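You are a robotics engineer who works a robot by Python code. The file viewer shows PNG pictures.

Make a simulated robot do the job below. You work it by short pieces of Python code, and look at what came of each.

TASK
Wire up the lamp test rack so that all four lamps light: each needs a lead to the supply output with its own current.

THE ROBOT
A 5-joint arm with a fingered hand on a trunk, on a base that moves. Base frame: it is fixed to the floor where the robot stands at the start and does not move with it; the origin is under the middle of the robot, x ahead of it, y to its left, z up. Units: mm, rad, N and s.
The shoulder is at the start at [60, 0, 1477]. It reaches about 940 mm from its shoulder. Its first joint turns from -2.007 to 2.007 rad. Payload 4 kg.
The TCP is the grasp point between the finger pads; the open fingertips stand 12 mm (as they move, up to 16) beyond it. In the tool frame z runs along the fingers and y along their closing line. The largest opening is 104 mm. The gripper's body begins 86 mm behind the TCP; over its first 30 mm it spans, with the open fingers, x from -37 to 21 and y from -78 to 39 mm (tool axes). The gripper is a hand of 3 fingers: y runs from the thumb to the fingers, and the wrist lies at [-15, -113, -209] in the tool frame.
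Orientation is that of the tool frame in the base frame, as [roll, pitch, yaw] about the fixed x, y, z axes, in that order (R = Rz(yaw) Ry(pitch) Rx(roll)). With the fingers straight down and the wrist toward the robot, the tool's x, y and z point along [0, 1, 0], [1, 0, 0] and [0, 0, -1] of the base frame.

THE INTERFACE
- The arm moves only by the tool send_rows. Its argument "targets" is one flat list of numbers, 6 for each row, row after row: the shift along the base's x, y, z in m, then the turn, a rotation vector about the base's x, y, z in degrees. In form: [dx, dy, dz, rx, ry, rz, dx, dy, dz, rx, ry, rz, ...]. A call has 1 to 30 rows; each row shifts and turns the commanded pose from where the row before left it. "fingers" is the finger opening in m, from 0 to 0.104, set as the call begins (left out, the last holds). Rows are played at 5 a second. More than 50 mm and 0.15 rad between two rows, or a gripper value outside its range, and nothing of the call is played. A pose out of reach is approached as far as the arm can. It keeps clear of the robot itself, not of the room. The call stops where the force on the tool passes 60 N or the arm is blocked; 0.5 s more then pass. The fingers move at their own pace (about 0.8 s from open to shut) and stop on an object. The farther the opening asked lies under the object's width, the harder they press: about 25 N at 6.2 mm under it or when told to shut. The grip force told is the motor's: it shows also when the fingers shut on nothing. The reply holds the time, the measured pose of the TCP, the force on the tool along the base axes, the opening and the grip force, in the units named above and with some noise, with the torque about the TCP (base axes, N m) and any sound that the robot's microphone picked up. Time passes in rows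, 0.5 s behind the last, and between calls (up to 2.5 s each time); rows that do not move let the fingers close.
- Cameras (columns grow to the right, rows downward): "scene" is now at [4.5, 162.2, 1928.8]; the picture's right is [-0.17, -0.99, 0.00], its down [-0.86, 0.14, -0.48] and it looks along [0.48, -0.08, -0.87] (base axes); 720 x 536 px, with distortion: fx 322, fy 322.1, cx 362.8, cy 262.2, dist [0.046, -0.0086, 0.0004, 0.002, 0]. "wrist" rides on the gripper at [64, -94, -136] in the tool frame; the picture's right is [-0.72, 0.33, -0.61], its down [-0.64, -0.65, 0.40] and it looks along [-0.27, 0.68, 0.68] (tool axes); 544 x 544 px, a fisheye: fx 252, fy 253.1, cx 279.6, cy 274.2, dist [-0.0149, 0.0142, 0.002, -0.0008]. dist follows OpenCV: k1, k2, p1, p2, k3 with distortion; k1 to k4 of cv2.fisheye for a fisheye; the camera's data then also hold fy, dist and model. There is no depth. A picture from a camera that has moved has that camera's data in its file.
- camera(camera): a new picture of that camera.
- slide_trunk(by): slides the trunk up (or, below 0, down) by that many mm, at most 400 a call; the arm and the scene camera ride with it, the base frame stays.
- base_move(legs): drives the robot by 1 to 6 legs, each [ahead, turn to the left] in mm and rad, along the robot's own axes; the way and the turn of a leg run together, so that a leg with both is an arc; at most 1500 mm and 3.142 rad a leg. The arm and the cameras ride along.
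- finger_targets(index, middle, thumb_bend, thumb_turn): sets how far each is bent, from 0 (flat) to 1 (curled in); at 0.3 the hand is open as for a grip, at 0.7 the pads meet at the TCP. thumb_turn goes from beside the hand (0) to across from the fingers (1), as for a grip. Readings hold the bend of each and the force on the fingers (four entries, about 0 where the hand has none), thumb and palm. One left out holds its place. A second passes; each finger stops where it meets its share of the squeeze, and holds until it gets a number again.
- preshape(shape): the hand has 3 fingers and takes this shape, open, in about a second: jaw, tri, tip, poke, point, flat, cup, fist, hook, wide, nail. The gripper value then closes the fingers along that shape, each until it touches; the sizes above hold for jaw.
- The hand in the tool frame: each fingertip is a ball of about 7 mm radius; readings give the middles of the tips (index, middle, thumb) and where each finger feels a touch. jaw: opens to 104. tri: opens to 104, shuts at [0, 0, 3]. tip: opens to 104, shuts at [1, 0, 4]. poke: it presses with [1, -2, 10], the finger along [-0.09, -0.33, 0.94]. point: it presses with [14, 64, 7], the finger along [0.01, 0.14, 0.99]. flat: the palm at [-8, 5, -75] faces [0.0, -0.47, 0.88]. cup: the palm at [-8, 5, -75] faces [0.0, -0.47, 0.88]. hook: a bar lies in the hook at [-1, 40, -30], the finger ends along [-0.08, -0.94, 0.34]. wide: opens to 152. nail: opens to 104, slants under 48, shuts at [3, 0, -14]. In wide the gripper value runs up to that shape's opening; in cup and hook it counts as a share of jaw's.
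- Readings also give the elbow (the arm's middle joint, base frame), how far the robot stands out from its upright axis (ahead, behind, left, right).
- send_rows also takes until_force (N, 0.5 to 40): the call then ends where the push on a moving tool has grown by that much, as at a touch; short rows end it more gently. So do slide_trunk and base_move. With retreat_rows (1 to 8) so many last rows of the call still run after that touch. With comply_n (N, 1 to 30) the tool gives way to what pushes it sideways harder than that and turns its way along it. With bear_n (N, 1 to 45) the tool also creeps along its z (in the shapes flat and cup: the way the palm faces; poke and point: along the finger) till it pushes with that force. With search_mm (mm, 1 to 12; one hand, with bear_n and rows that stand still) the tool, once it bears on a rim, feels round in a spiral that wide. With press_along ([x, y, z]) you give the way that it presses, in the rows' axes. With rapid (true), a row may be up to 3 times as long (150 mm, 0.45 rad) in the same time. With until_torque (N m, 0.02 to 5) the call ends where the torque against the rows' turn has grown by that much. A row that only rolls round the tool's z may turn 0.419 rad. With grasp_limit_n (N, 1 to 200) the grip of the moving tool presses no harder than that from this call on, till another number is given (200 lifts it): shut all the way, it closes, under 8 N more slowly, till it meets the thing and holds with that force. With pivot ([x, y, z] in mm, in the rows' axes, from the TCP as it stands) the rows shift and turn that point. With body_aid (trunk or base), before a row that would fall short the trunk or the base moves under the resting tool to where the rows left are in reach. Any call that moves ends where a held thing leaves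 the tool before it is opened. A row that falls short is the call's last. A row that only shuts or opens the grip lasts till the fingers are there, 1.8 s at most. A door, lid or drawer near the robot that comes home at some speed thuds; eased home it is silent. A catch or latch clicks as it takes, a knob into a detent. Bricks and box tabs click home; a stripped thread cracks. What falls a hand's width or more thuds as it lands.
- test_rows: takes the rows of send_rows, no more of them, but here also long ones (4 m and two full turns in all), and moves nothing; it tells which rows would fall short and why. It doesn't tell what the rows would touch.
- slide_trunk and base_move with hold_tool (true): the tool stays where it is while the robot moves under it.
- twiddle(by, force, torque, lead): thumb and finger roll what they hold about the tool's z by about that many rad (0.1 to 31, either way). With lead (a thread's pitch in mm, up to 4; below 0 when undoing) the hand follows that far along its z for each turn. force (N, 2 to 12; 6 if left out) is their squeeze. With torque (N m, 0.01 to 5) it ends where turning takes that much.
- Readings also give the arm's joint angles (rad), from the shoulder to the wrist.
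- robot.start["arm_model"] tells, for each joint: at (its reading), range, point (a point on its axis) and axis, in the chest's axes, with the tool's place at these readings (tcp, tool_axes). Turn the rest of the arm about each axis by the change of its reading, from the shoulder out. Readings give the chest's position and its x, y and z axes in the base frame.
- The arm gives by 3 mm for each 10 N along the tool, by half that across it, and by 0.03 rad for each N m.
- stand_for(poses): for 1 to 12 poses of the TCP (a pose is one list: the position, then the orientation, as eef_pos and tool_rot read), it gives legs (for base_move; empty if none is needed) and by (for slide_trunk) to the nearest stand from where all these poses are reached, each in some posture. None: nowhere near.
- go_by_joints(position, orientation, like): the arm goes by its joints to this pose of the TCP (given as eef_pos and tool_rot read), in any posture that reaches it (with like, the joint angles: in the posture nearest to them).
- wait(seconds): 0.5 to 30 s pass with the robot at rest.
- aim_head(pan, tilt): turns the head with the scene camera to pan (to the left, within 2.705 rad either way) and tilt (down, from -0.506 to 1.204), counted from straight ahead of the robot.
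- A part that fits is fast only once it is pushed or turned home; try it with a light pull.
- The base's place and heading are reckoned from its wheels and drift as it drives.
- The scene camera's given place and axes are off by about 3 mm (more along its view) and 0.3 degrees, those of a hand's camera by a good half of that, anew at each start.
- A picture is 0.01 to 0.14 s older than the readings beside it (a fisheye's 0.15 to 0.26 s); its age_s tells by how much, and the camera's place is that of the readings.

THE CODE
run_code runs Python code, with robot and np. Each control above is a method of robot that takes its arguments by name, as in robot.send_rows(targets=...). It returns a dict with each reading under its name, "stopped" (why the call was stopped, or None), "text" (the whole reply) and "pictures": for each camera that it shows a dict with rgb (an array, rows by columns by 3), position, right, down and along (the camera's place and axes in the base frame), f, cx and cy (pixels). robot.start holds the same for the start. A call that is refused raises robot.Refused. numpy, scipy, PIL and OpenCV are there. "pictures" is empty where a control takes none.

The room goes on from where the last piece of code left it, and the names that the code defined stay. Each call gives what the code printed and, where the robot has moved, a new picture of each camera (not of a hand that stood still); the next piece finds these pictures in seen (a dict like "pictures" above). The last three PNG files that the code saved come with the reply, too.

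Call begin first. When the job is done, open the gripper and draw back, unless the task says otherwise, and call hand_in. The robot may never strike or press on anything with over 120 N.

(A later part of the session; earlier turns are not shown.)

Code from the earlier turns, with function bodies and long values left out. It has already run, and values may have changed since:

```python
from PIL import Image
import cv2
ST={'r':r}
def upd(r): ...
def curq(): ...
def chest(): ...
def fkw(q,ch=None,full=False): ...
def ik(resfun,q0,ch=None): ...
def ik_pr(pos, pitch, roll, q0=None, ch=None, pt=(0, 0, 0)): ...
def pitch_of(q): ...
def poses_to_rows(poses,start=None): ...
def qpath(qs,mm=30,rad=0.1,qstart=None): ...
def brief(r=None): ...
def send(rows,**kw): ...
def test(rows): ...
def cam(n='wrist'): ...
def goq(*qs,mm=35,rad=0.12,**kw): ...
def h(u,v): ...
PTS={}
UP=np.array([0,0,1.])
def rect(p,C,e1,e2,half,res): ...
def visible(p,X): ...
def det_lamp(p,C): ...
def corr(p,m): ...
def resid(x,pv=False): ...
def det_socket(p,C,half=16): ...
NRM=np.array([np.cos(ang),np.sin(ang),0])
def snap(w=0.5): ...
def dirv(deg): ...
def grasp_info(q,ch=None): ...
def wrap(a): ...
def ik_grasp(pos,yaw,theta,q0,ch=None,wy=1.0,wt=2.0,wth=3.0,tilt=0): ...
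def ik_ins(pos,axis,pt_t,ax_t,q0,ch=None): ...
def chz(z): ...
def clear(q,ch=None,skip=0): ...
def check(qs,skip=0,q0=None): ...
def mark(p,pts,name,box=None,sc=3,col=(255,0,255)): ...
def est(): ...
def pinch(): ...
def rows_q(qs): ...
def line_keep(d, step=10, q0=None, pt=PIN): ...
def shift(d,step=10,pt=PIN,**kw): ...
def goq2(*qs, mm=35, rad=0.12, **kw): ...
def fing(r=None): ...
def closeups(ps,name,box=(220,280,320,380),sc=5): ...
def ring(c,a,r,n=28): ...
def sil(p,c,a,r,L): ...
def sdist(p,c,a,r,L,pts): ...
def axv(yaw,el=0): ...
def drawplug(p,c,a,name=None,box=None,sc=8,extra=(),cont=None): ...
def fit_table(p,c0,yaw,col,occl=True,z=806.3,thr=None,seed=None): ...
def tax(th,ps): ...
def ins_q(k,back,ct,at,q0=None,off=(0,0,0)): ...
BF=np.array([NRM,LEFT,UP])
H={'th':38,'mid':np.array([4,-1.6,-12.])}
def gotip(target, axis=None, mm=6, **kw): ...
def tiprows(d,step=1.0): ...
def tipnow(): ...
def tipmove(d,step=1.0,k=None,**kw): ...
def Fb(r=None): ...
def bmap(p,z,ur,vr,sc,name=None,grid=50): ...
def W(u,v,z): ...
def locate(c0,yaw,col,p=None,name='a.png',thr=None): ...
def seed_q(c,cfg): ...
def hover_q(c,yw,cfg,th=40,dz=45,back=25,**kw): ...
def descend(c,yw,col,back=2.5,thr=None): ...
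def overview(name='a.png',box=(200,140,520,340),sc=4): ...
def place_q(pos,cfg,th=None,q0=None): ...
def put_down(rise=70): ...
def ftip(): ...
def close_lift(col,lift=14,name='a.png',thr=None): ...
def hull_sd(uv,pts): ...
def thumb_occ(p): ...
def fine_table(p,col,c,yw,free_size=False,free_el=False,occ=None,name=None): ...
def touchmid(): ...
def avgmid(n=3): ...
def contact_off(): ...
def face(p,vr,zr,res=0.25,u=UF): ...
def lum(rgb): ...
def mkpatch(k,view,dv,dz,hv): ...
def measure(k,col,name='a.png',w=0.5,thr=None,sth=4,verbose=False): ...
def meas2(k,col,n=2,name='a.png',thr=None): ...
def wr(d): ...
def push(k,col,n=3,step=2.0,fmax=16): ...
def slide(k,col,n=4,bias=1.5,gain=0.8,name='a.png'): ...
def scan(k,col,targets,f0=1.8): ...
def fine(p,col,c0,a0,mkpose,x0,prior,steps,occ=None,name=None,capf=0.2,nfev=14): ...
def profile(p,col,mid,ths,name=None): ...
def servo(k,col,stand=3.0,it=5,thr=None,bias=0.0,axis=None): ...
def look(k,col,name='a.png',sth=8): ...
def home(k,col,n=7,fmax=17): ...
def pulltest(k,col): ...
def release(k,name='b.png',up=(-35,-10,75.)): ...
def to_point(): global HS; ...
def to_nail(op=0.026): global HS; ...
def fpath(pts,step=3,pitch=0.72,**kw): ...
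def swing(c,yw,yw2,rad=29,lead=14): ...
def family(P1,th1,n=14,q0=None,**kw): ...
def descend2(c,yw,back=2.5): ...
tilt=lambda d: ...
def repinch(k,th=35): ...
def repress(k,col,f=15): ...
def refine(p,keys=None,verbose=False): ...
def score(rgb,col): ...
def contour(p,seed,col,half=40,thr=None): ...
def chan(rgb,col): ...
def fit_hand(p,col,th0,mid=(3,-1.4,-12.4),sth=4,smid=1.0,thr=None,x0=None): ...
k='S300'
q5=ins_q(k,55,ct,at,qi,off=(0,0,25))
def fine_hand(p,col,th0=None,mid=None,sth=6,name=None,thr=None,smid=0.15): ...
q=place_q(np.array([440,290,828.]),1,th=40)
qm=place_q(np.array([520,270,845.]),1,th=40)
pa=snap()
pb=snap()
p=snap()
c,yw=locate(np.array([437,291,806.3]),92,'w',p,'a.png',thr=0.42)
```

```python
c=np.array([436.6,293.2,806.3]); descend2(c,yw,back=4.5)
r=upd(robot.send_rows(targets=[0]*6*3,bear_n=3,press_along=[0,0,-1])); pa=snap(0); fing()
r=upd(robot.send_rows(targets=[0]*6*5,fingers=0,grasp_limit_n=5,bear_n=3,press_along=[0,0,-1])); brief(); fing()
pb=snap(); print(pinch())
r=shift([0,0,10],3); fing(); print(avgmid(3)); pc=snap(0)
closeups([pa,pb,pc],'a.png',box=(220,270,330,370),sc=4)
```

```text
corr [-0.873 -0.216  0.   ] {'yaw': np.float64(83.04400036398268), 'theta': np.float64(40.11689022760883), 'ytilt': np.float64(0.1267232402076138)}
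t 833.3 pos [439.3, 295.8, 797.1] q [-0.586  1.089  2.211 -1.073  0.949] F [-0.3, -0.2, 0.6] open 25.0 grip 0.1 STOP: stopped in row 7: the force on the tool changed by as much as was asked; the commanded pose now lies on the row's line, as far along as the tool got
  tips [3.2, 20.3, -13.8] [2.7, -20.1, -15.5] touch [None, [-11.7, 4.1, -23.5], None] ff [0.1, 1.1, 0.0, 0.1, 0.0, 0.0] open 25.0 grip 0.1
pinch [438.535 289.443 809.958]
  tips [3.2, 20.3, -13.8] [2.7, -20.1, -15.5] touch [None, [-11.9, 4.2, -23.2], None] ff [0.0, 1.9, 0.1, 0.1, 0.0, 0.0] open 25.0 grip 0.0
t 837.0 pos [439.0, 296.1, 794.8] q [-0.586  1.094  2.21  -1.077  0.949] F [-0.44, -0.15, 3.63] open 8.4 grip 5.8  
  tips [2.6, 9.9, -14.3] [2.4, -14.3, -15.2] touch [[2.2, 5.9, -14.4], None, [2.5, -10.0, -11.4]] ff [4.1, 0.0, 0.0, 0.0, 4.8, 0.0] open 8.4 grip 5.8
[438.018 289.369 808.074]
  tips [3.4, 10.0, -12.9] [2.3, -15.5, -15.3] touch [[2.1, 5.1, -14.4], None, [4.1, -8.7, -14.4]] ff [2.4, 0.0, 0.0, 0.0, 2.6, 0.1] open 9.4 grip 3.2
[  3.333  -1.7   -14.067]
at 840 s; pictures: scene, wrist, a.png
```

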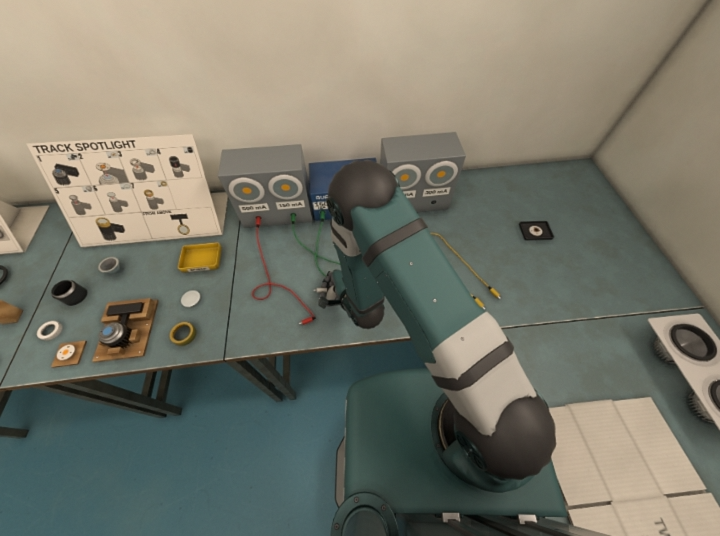

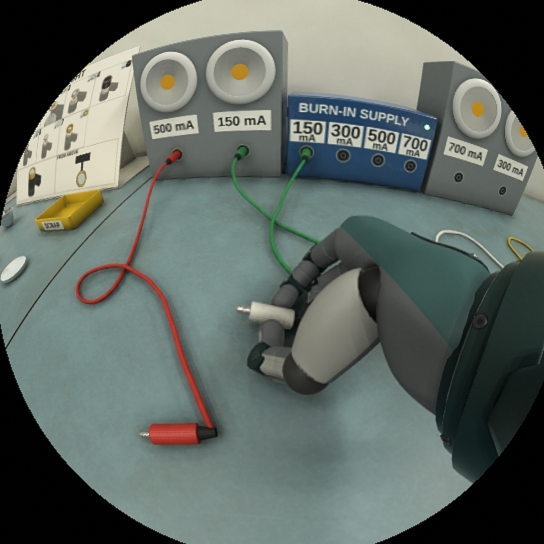

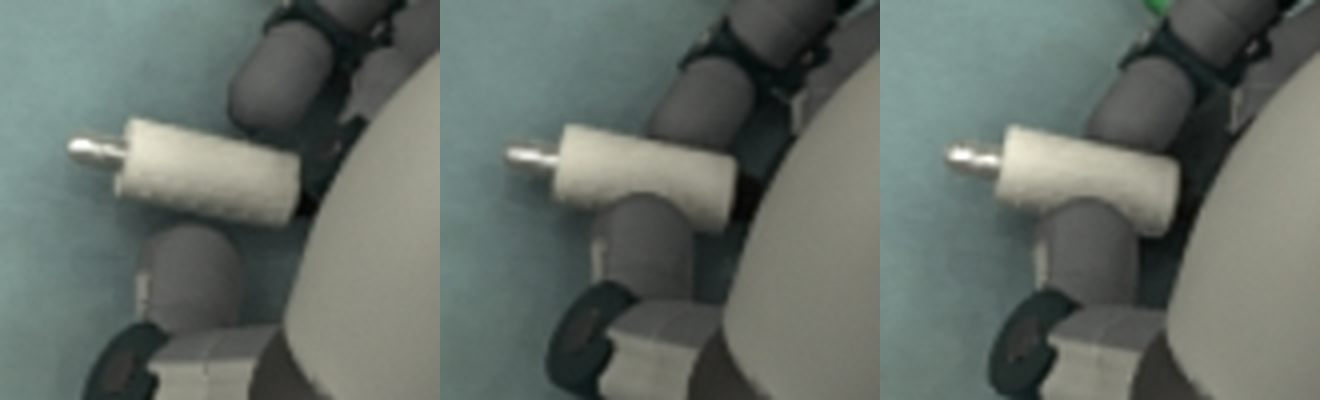

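```python
r=upd(robot.send_rows(targets=[0]*6*4,fingers=0,grasp_limit_n=12))
r=shift([0,0,55],12); fing()
goq2(q5,mm=25,rad=0.1); brief(); fing(); print(avgmid())
H['ct0']=H['mid']+tax(np.radians(32),0)*3.5; H['an0']=np.array([32,-3.]); H['th']=32; H['sthc']=3
p=measure(k,'c'); p=measure(k,'c'); o=profile(p,'c',H['mid'],range(19,42,3))
def zoom(n=3,ths=None,box=(232,288,306,342),name='b.png'):
    av=np.mean([snap(0.5)['rgb'].astype(np.float32) for i in range(n)],0); z=av[box[1]:box[3],box[0]:box[2]]
    Image.fromarray(cv2.resize(np.clip((z-30)*1.5,0,255).astype(np.uint8),None,fx=14,fy=14,interpolation=cv2.INTER_LANCZOS4)).save(name)
zoom()
```

```text
tips [3.9, 9.1, -13.7] [1.6, -13.8, -14.6] touch [[3.2, 4.8, -13.9], None, [2.9, -9.1, -14.5]] ff [5.1, 0.0, 0.1, 0.0, 5.0, 0.0] open 7.9 grip 5.2
t 846.4 pos [639.2, 250.5, 859.2] q [-0.386  0.935  1.696  0.077  2.33 ] F [-0.1, -0.3, -0.6] open 7.6 grip 5.6  
  tips [4.0, 10.5, -13.6] [3.0, -14.1, -14.7] touch [[3.1, 4.8, -14.5], None, [4.2, -8.2, -14.3]] ff [5.6, 0.2, 0.0, 0.0, 5.5, 0.0] open 7.6 grip 5.6
[  3.417  -1.283 -13.933]
hand [  6.116  -2.799 -11.995] [ 25.51  -10.515] 57.19 | tip-sock [-50.869  -4.064  30.08 ] | sockdet [-0.164 -0.337 -0.171] 0.92 | axis L,U [-3.461 10.283] | cam-face 90.7
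hand [  6.049  -2.983 -11.932] [ 25.154 -10.943] 65.29 | tip-sock [-50.903  -3.871  30.401] | sockdet [-0.164 -0.337 -0.171] 0.91 | axis L,U [-3.45  10.838] | cam-face 90.7
 th 19 psi -14.2 scale 1.029 cost 118.9
 th 22 psi -12.5 scale 1.024 cost 79.0
 th 25 psi -10.9 scale 1.022 cost 63.1
 th 28 psi -9.0 scale 1.018 cost 72.1
 th 31 psi -6.9 scale 1.019 cost 85.3
 th 34 psi -5.2 scale 1.025 cost 101.3
 th 37 psi -4.7 scale 1.044 cost 144.0
 th 40 psi -4.6 scale 1.044 cost 203.0
at 850 s; pictures: scene, wrist, a.png, b.png
```

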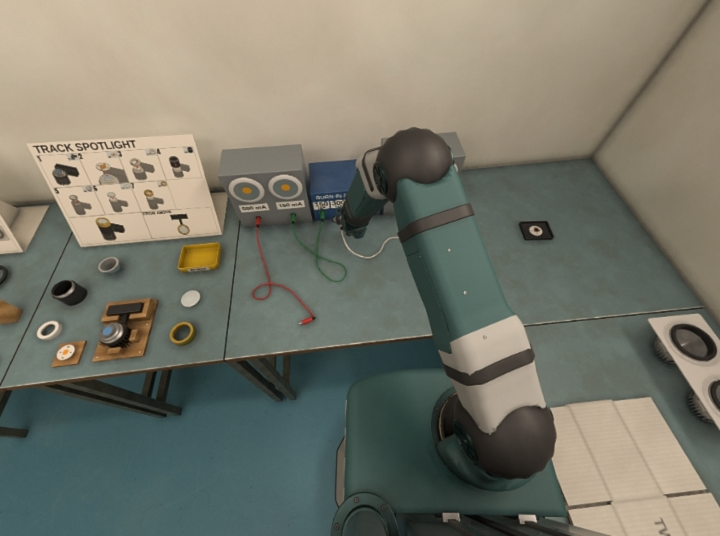

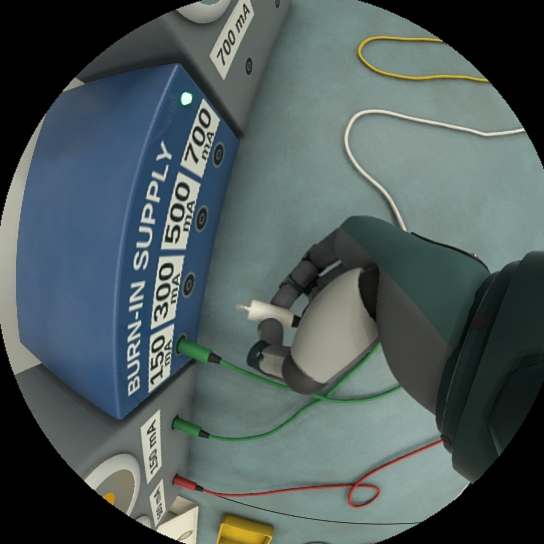

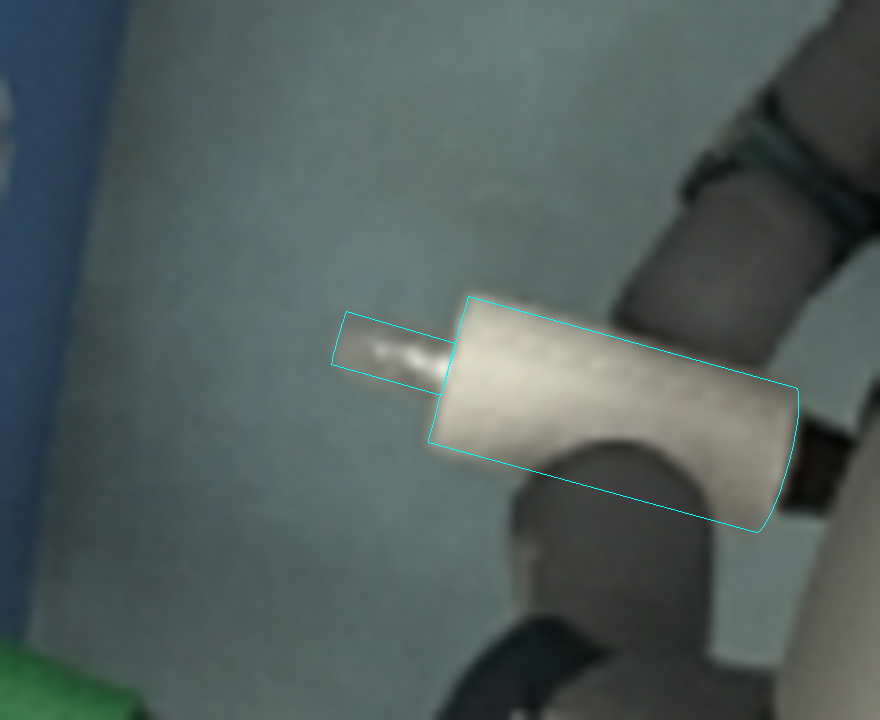

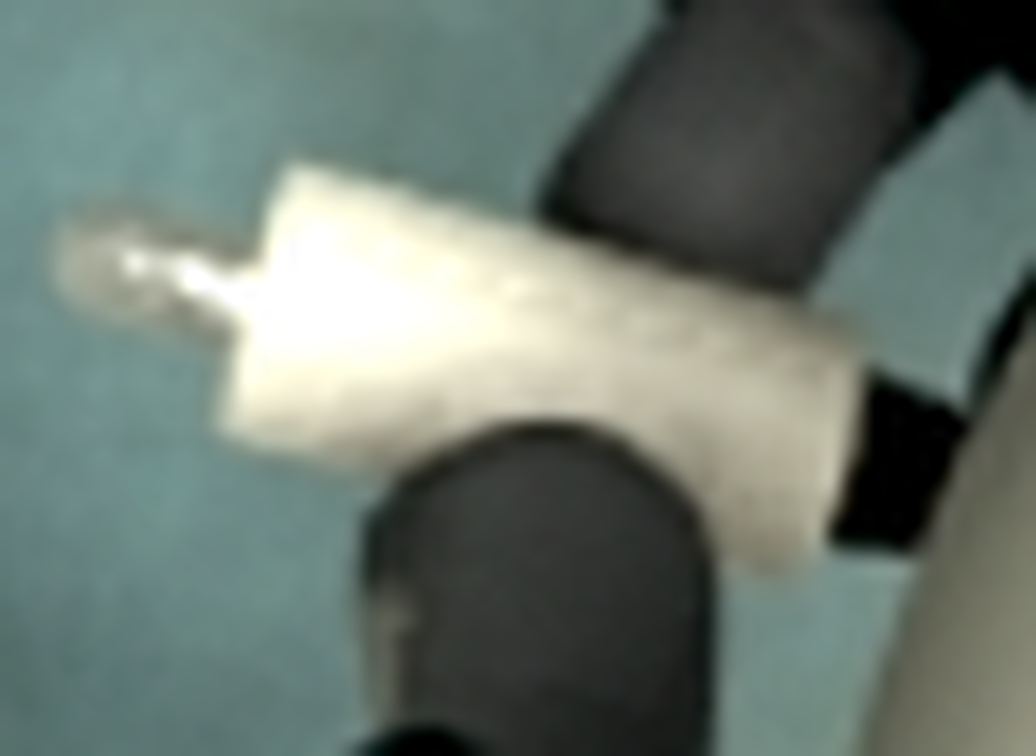

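```python
r=upd(robot.send_rows(targets=[0]*6*4,fingers=0,grasp_limit_n=22)); avgmid(2); H['th']=26; p=measure(k,'c')
gotip(H['sock']-NRM*14,axis=tilt(6)); print(avgmid(3)); p=measure(k,'c'); o=profile(p,'c',H['mid'],range(19,38,3)); zoom(2)
```

```text
hand [  5.691  -2.997 -12.218] [ 25.716 -10.852] 68.4 | tip-sock [-51.321  -3.744  30.282] | sockdet [-0.164 -0.337 -0.171] 0.92 | axis L,U [-3.087 10.416] | cam-face 90.7
clear [(13, '2'), (24, '5')]
[  3.467  -1.55  -14.133]
hand [  6.592  -3.106 -12.042] [24.366 -9.312] 46.4 | tip-sock [-13.428   0.259   0.135] | sockdet [-0.23  -0.221 -0.115] 0.84 | axis L,U [-4.018  5.568] | cam-face 40.6
 th 19 psi -12.2 scale 1.031 cost 89.9
 th 22 psi -10.4 scale 1.024 cost 60.8
 th 25 psi -9.0 scale 1.020 cost 49.9
 th 28 psi -6.9 scale 1.019 cost 53.3
 th 31 psi -4.6 scale 1.022 cost 59.7
 th 34 psi -3.9 scale 1.039 cost 74.6
 th 37 psi -4.7 scale 1.049 cost 115.3
at 858 s; pictures: scene, wrist, a.png, b.png
```

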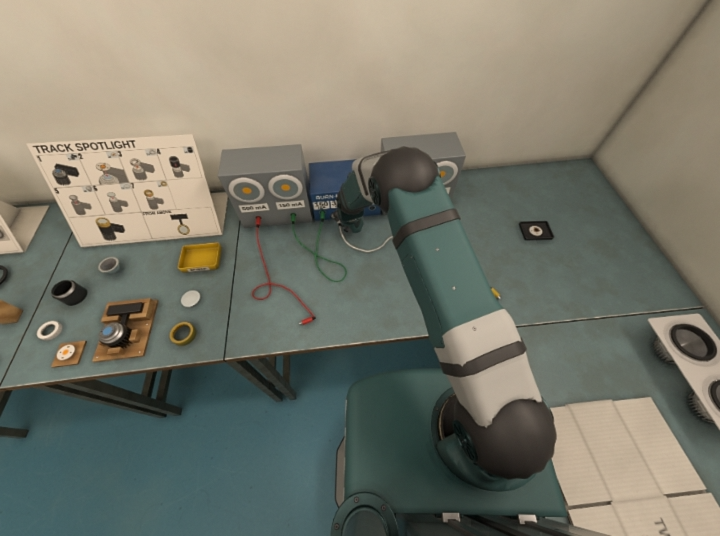

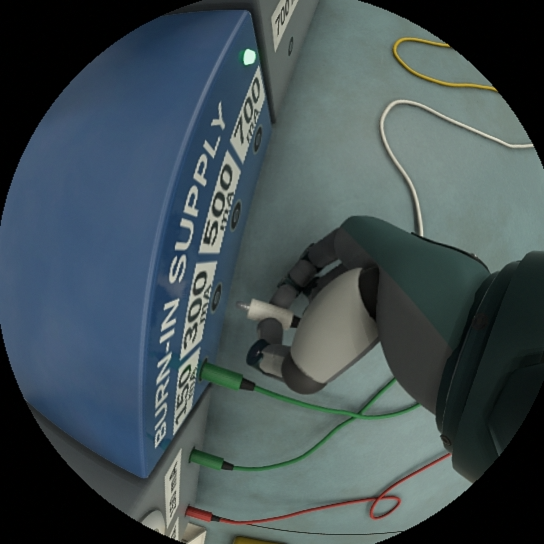

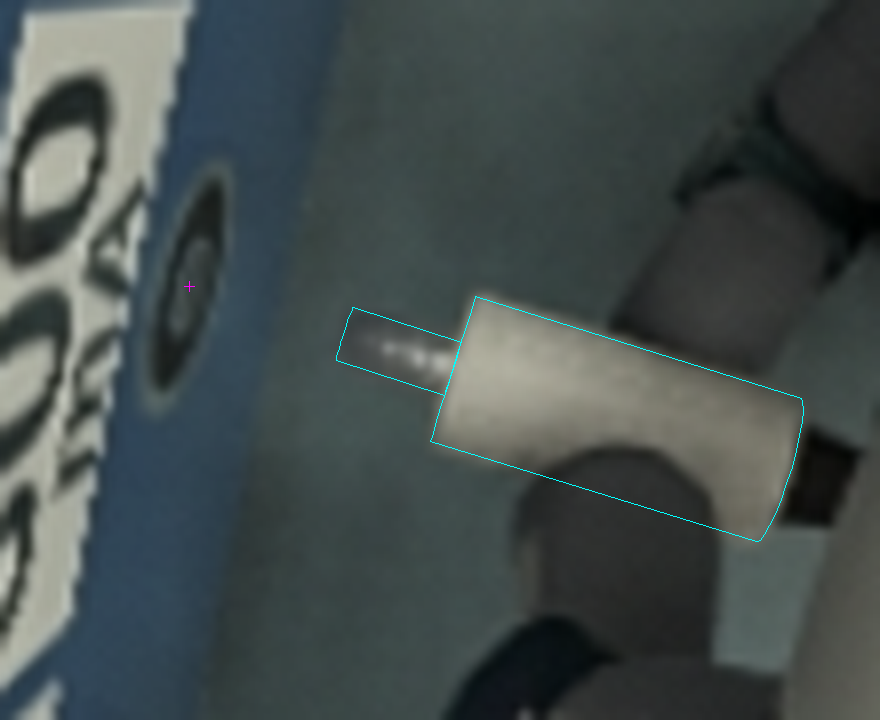

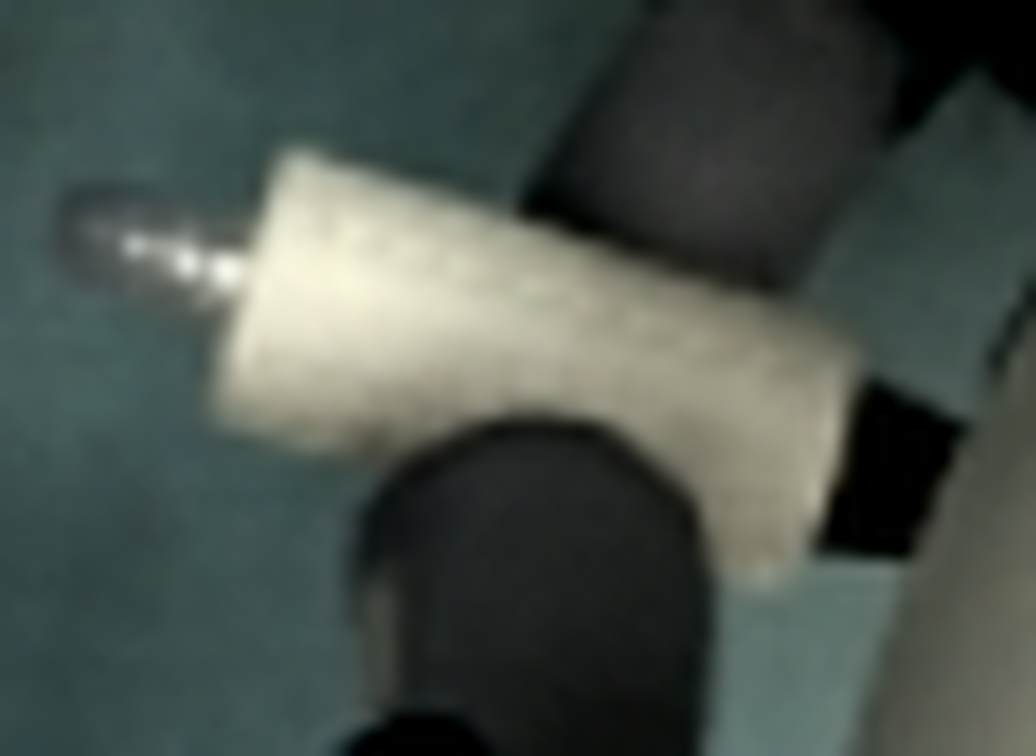

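```python
H['th']=27.5; H['sthc']=0.3; H['an0']=np.array([27.5,-7.]); ps=[]
ok=servo(k,'c',stand=3.0,axis=tilt(3))
if ok:
    tipmove([6.5,0,0],0.7,until_force=2.5); look(k,'c'); fing()
```

```text
hand [  6.362  -2.991 -11.87 ] [27.423 -6.901] 67.32 | tip-sock [-13.445   0.641  -1.636] | sockdet [-0.23  -0.221 -0.115] 0.85 | axis L,U [-3.366  1.755] | cam-face 40.6
hand [  6.394  -2.931 -11.945] [27.417 -7.601] 68.94 | tip-sock [-13.469   0.748  -1.416] | sockdet [-0.23  -0.22  -0.115] 0.84 | axis L,U [-2.905  2.284] | cam-face 40.6
   w 0.30 ray 1.65 ang 2.3 scale 1.015
clear [(14, '2'), (14, '5')]
hand [  6.151  -2.796 -12.15 ] [27.35  -7.728] 56.64 | tip-sock [-3.703 -0.066 -0.422] | sockdet [-0.309 -0.399 -0.16 ] 0.86 | axis L,U [-2.901  2.423] | cam-face 30.6
hand [  6.134  -2.828 -12.119] [27.345 -7.536] 55.96 | tip-sock [-3.7   -0.058 -0.417] | sockdet [-0.309 -0.399 -0.16 ] 0.86 | axis L,U [-3.03   2.284] | cam-face 30.6
   w -0.16 ray 0.39 ang 2.1 scale 1.018
aligned
moved; F(N,L,U) [-2.053  1.355  0.5  ] tip [ 1.853 -0.223  0.054] open 6.4 grip 14.3 stopped in row 10: the force on the tool changed by as much as was asked; the commanded pose now lies on the row's line, as far along as the tool got []
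  look: tip [ 0.963 -0.381  0.3  ] ctr [-21.766  -0.391  -1.8  ] axis [0.  5.3] hand [  6.6  -2.9 -12.1] [ 27.4 -12.1] F [-1.173  1.47   0.28 ] cam 25.0
  tips [5.0, 7.4, -14.1] [1.7, -12.6, -15.2] touch [[4.2, 4.7, -13.7], None, [4.6, -8.3, -13.2]] ff [17.3, 0.1, 0.0, 0.1, 18.8, 0.1] open 5.7 grip 17.4
at 864 s; pictures: scene, wrist, a.png
```

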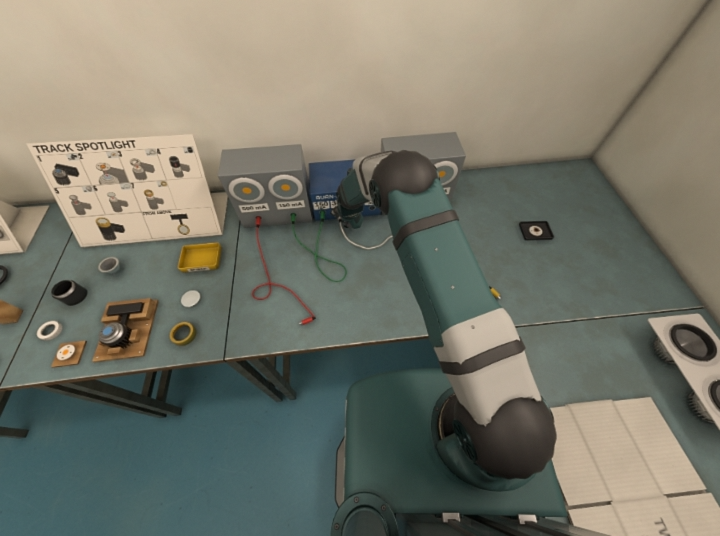

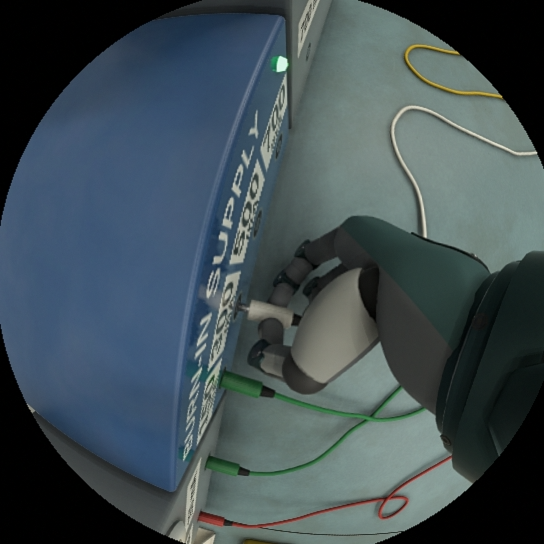

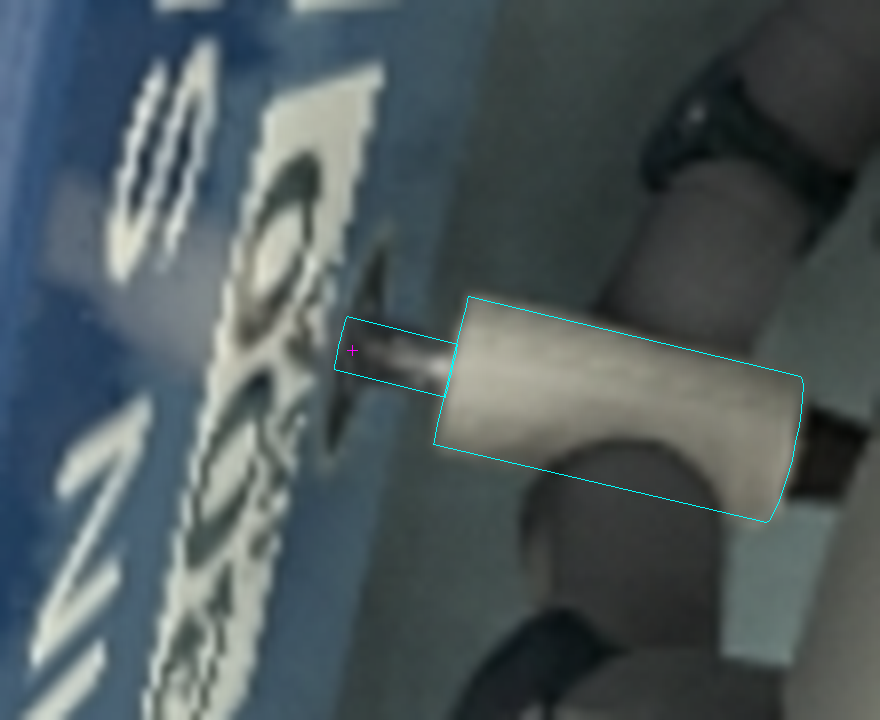

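```python
tipmove([2.2,0.5,0.3],0.55,until_force=3.5); look(k,'c'); fing()
```

```text
moved; F(N,L,U) [1.637 2.724 2.8  ] tip [ 1.518  0.428 -0.133] open 5.7 grip 14.5 stopped in row 1: the force on the tool changed by as much as was asked; the commanded pose now lies on the row's line, as far along as the tool got []
  look: tip [ 0.454 -0.204  0.318] ctr [-22.221  -0.668  -2.255] axis [1.2 6.5] hand [  6.8  -2.7 -12.2] [ 27.4 -13.6] F [0.022 2.112 1.39 ] cam 25.5
  tips [3.5, 8.3, -14.0] [2.6, -12.9, -14.7] touch [[2.8, 4.4, -15.4], None, [4.8, -8.8, -13.0]] ff [18.7, 0.1, 0.0, 0.1, 22.3, 0.0] open 6.3 grip 21.4
at 866 s; pictures: scene, wrist, a.png
```

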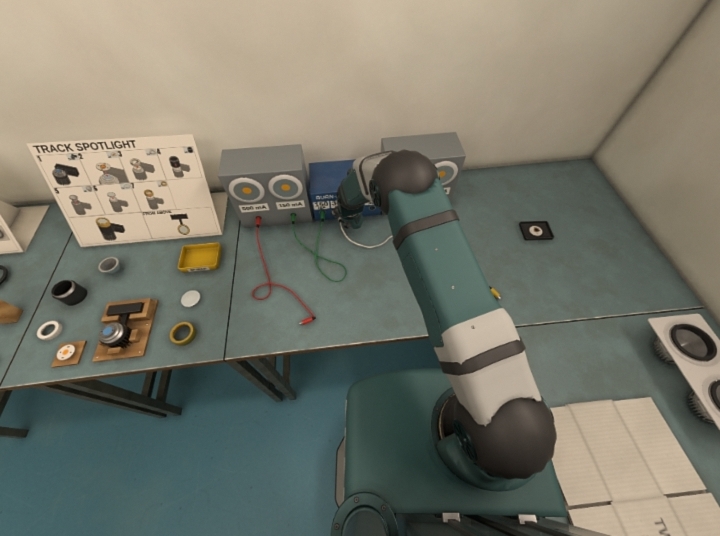

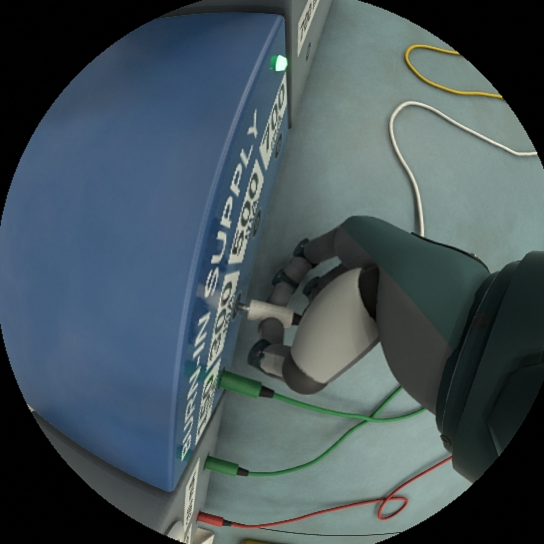

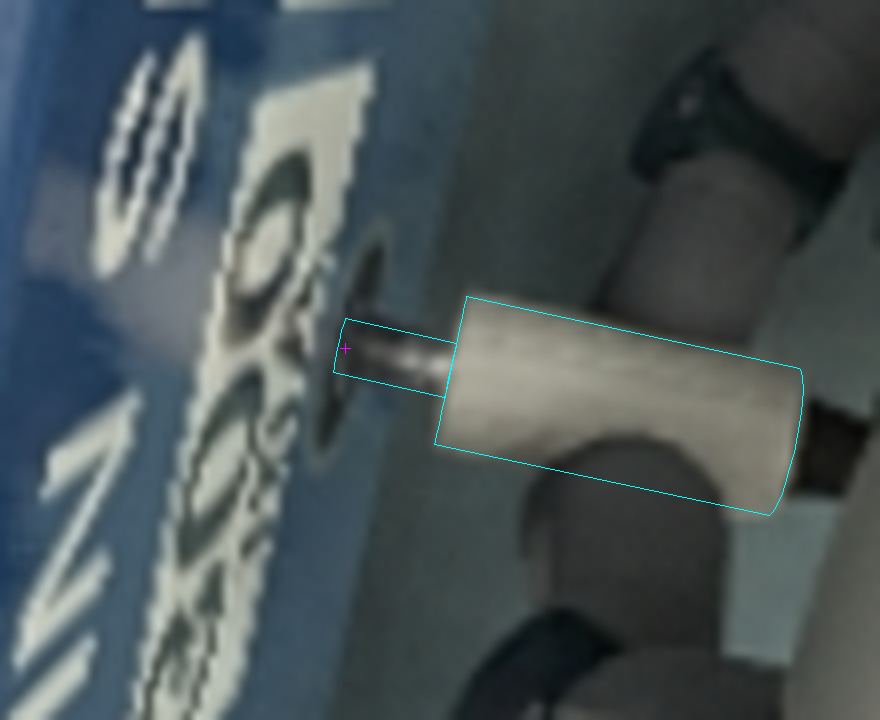

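```python
for i in range(2):
    F=Fb(); tipmove([1.3,np.clip(F[1]*0.35,-0.8,0.8),np.clip(F[2]*0.35+0.3,-0.8,0.8)],0.5); look(k,'c'); fing()
    if Fb()[0]<-3.5: break
```

```text
moved; F(N,L,U) [-2.577  2.022  0.1  ] tip [0.678 0.268 0.353] open 6.3 grip 21.2  []
  look: tip [ 0.327 -0.584  0.984] ctr [-22.442  -0.014  -0.501] axis [-1.4  3.7] hand [  6.   -2.7 -12.4] [27.3 -9.8] F [-1.316  2.293  0.34 ] cam 25.1
  tips [3.5, 8.3, -14.0] [2.6, -12.4, -14.0] touch [[3.1, 4.4, -14.8], None, [4.4, -8.1, -14.1]] ff [18.5, 0.1, 0.1, 0.0, 21.4, 0.0] open 6.3 grip 21.9
moved; F(N,L,U) [-2.355  2.197  0.1  ] tip [ 1.469 -0.147  0.816] open 6.6 grip 21.9  []
  look: tip [ 1.068 -0.672  0.775] ctr [-21.709   0.665   0.142] axis [-3.4  1.6] hand [  5.8  -2.6 -12.4] [27.3 -7. ] F [-2.465  1.364  0.   ] cam 24.2
  tips [3.5, 8.3, -14.0] [2.6, -12.4, -14.0] touch [[2.9, 4.6, -14.5], None, [3.8, -8.1, -13.3]] ff [18.9, 0.0, 0.0, 0.0, 20.4, 0.0] open 6.6 grip 22.1
at 868 s; pictures: scene, wrist, a.png
```

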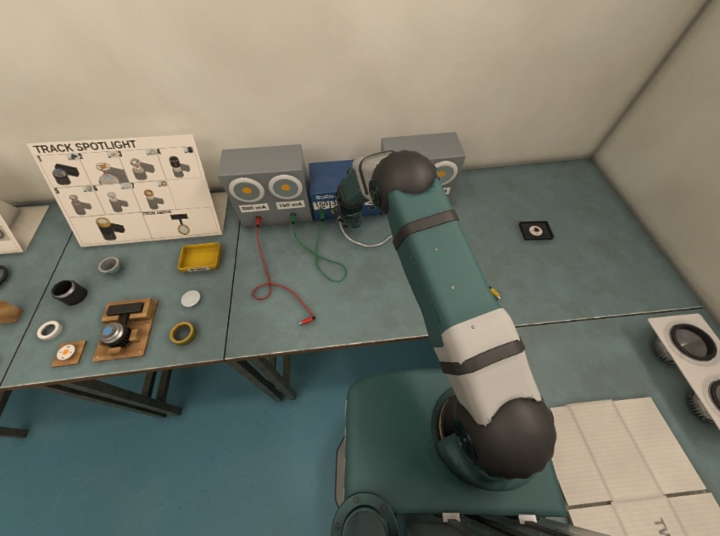

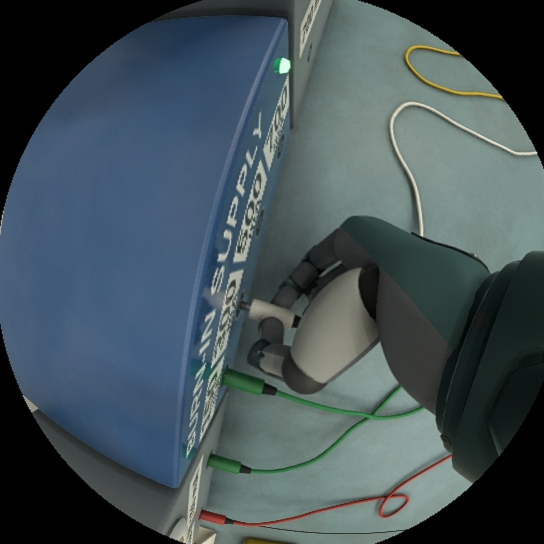

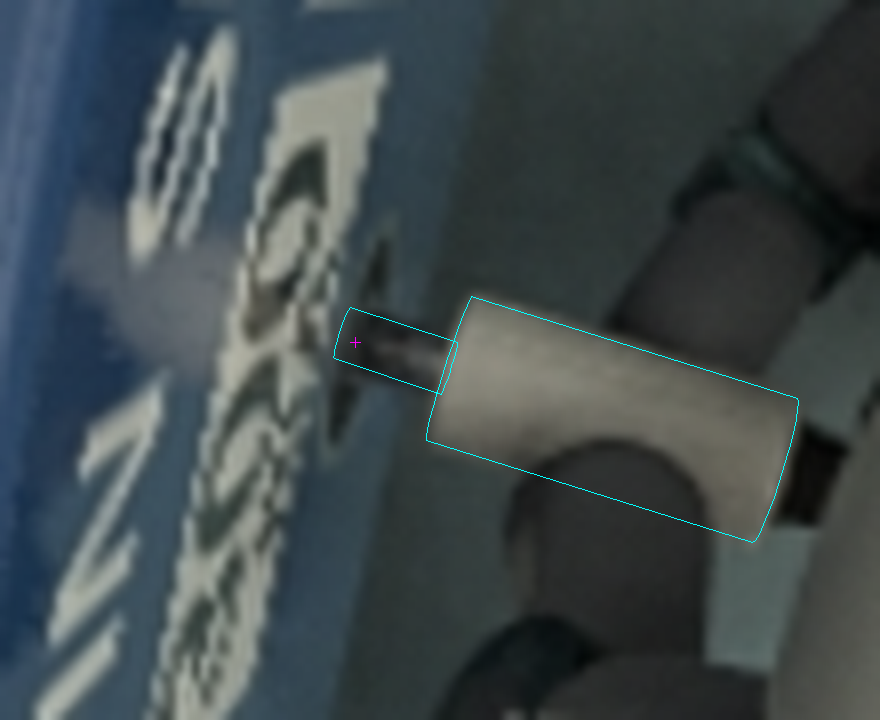

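```python
for i in range(2):
    F=Fb(); tipmove([1.5,np.clip(F[1]*0.3,-0.5,0.5),np.clip(F[2]*0.3,-0.5,0.5)],0.5); look(k,'c'); fing()
    if Fb()[0]<-4.5: break
```

```text
moved; F(N,L,U) [-6.009  1.125 -0.3  ] tip [3.206 1.147 0.701] open 6.6 grip 21.8  []
  look: tip [ 2.381 -0.491  0.756] ctr [-20.397   0.804   0.047] axis [-3.3  1.8] hand [  5.8  -2.6 -12.4] [27.3 -7.2] F [-5.573  1.737  1.09 ] cam 23.0
  tips [3.5, 8.3, -14.0] [2.6, -12.4, -14.0] touch [[3.5, 5.5, -14.0], None, [4.7, -8.0, -14.0]] ff [19.4, 0.1, 0.0, 0.1, 21.1, 0.0] open 6.6 grip 22.3
at 870 s; pictures: scene, wrist, a.png
```

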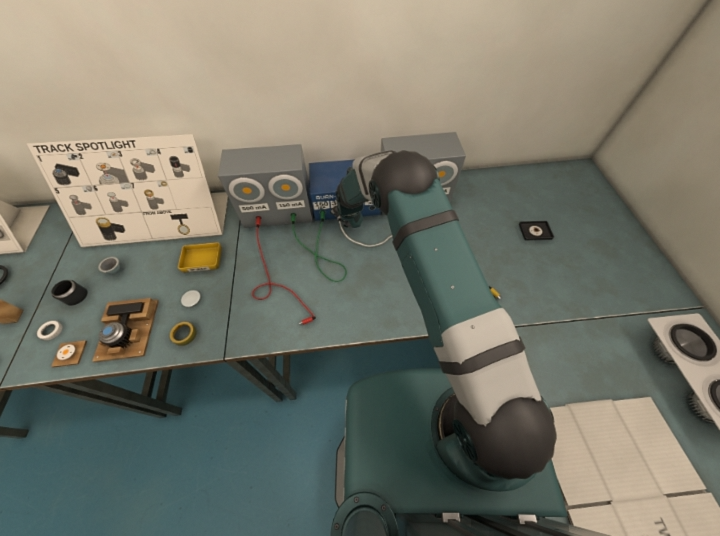

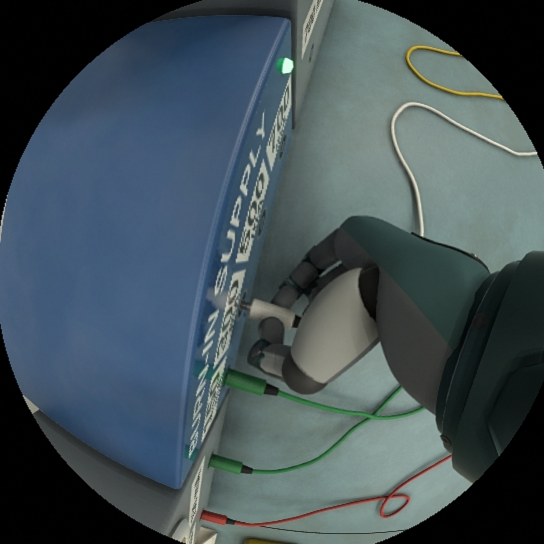

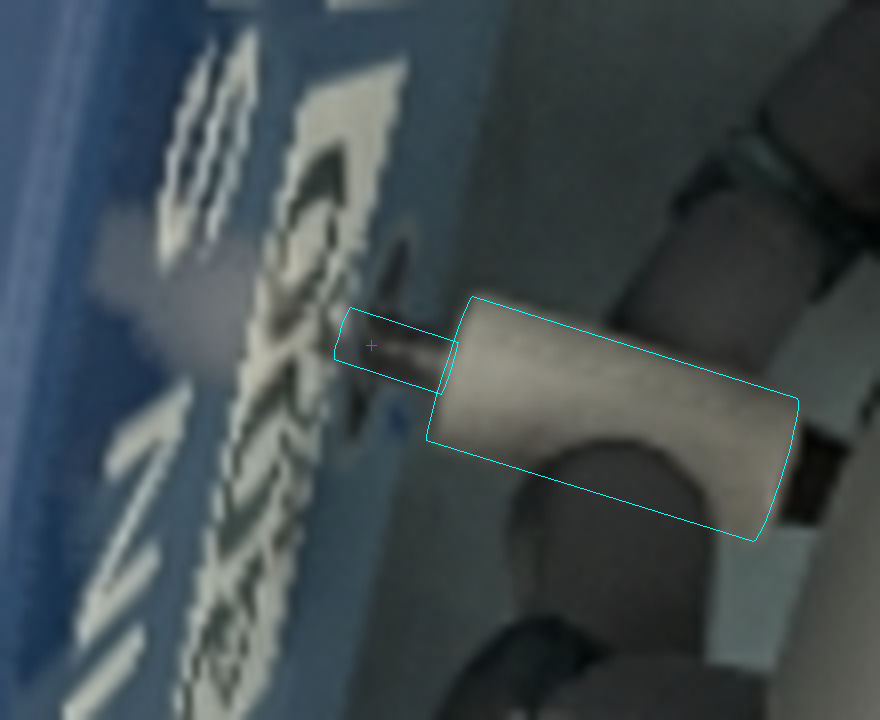

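```python
def home2(k,col,n=7,fmax=17):
    for i in range(n):
        e=BF@(H['c']-PTS[k]); F=Fb()
        r=tipmove([2.2,np.clip(-0.35*e[1]+0.08*F[1],-0.7,0.7),np.clip(-0.35*e[2]+0.08*F[2],-0.7,0.7)],0.75); heard=[l for l in r['text'].split('\n') if 'heard' in l]
        look(k,col); heard+=[l for l in ST['r']['text'].split('\n') if 'heard' in l]
        if heard: return heard
        if r['stopped'] or Fb()[0]<-fmax: return 'force'
        if (BF@(H['tip']-PTS[k]))[0]<0.8 : return 'not in'
    return 'no snap'
print(home2(k,'c')); fing()
```

```text
moved; F(N,L,U) [-6.684  2.213  1.7  ] tip [4.605 0.124 0.523] open 6.6 grip 22.0  []
  look: tip [ 3.259 -0.646  1.01 ] ctr [-19.513   0.029  -0.39 ] axis [-1.7  3.5] hand [  5.6  -2.4 -12.7] [27.3 -9.4] F [-6.5    2.735  1.94 ] cam 21.9
moved; F(N,L,U) [-9.881  1.59   1.8  ] tip [ 5.832 -0.25  -0.02 ] open 6.7 grip 22.0  []
  look: tip [ 4.059 -0.609  0.994] ctr [-18.716   0.084  -0.343] axis [-1.7  3.4] hand [  5.   -2.4 -12.9] [27.4 -9.4] F [-9.573  2.228  1.38 ] cam 20.3
moved; F(N,L,U) [-10.886   1.61    0.6  ] tip [5.925 0.714 0.584] open 6.7 grip 22.0  []
  look: tip [ 4.224 -0.262  0.502] ctr [-18.553   0.49   -0.779] axis [-1.9  3.2] hand [  4.7  -2.2 -13.2] [27.4 -9.3] F [-10.516   1.415   0.88 ] cam 19.6
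moved; F(N,L,U) [-8.983  0.677 -0.4  ] tip [9.545 0.878 0.45 ] open 6.6 grip 21.6  ['heard: snap']
  look: tip [ 7.354 -0.641  0.566] ctr [-15.425   0.568  -0.234] axis [-3.  2.] hand [  4.7  -2.1 -13.2] [27.3 -7.6] F [-8.765  0.902 -0.32 ] cam 16.5
['heard: snap']
  tips [3.0, 9.0, -13.9] [1.8, -12.9, -15.9] touch [[2.6, 5.2, -14.5], None, [4.4, -8.2, -12.4]] ff [18.7, 0.1, 0.0, 0.1, 20.3, 0.0] open 5.6 grip 22.2
at 875 s; pictures: scene, wrist, a.png
```

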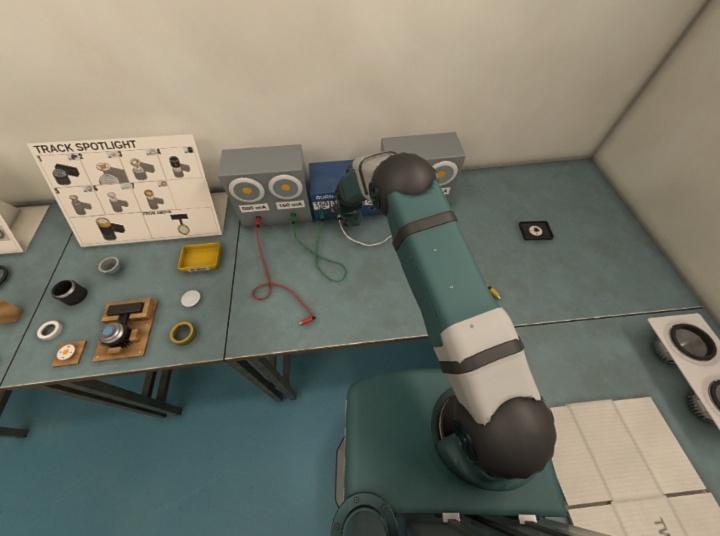

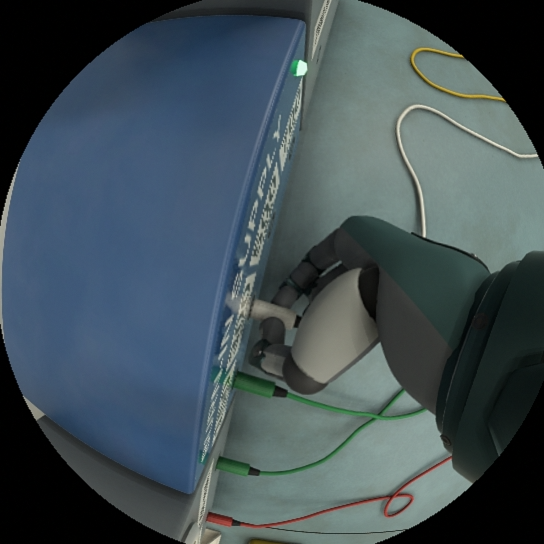

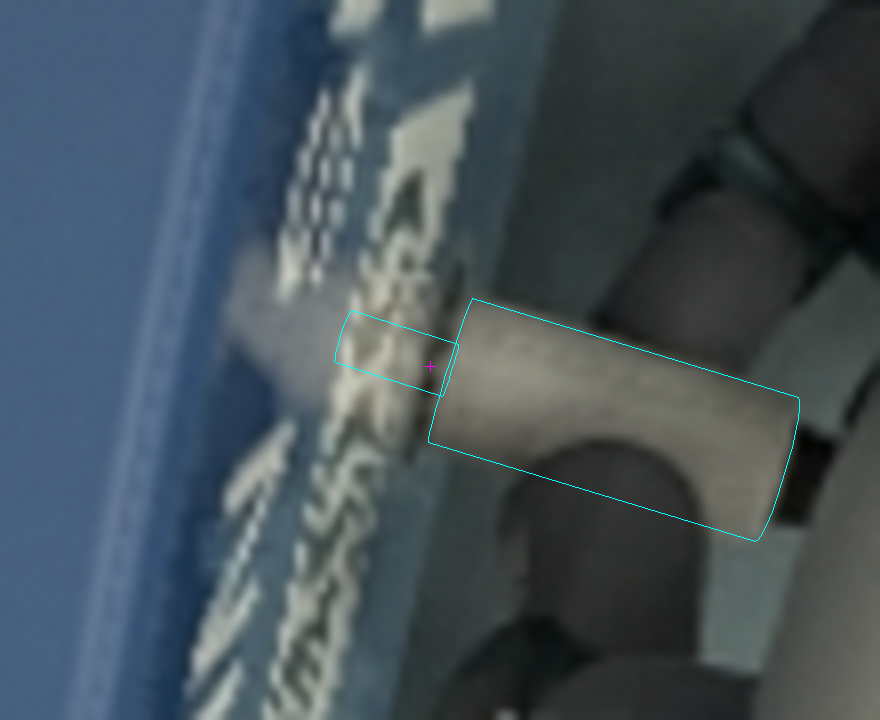

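```python
def firm(k,col,f=14.5):
    for i in range(6):
        e=BF@(H['c']-PTS[k]); F=Fb()
        r=tipmove([1.4,np.clip(0.15*F[1],-0.5,0.5),np.clip(0.15*F[2],-0.5,0.5)],0.7); look(k,col)
        if Fb()[0]<-f: break
firm(k,'c'); fing(); pulltest(k,'c')
```

```text
moved; F(N,L,U) [-8.63   1.944  0.   ] tip [10.402  0.524  1.205] open 5.5 grip 22.4  []
  look: tip [ 8.255 -0.69   0.808] ctr [-14.525   0.484  -0.007] axis [-2.9  2. ] hand [  4.8  -2.  -13.2] [27.3 -7.7] F [-9.721  1.662  0.46 ] cam 15.6
moved; F(N,L,U) [-12.415  -0.22    0.7  ] tip [10.471  0.403  1.036] open 5.7 grip 22.1  []
  look: tip [ 8.619 -0.733  0.769] ctr [-14.161   0.458  -0.031] axis [-3.  2.] hand [  4.9  -1.9 -13.3] [27.4 -7.6] F [-12.638   0.693   0.26 ] cam 15.3
moved; F(N,L,U) [-13.821   0.654   1.3  ] tip [10.584  0.182  1.803] open 5.8 grip 21.4  []
  look: tip [ 9.423 -0.5    1.127] ctr [-13.358   0.475   0.093] axis [-2.5  2.6] hand [  5.2  -2.1 -13.1] [27.4 -8.5] F [-14.613   0.598   0.66 ] cam 14.9
  tips [2.5, 8.0, -13.8] [2.0, -12.0, -15.5] touch [[3.0, 4.8, -14.7], None, [4.2, -7.9, -13.6]] ff [20.7, 0.0, 0.0, 0.1, 21.9, 0.0] open 6.1 grip 21.7
pull [ 2.708 -1.937  0.68 ]
  look: tip [ 7.918 -0.686 -0.117] ctr [-14.804   1.462   0.162] axis [-5.4 -0.7] hand [  6.4  -2.1 -12.4] [27.3 -3.9] F [ 2.816 -1.96   0.79 ] cam 17.8
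rest [-1.17   0.151  0.73 ]
at 891 s; pictures: scene, wrist, a.png
```

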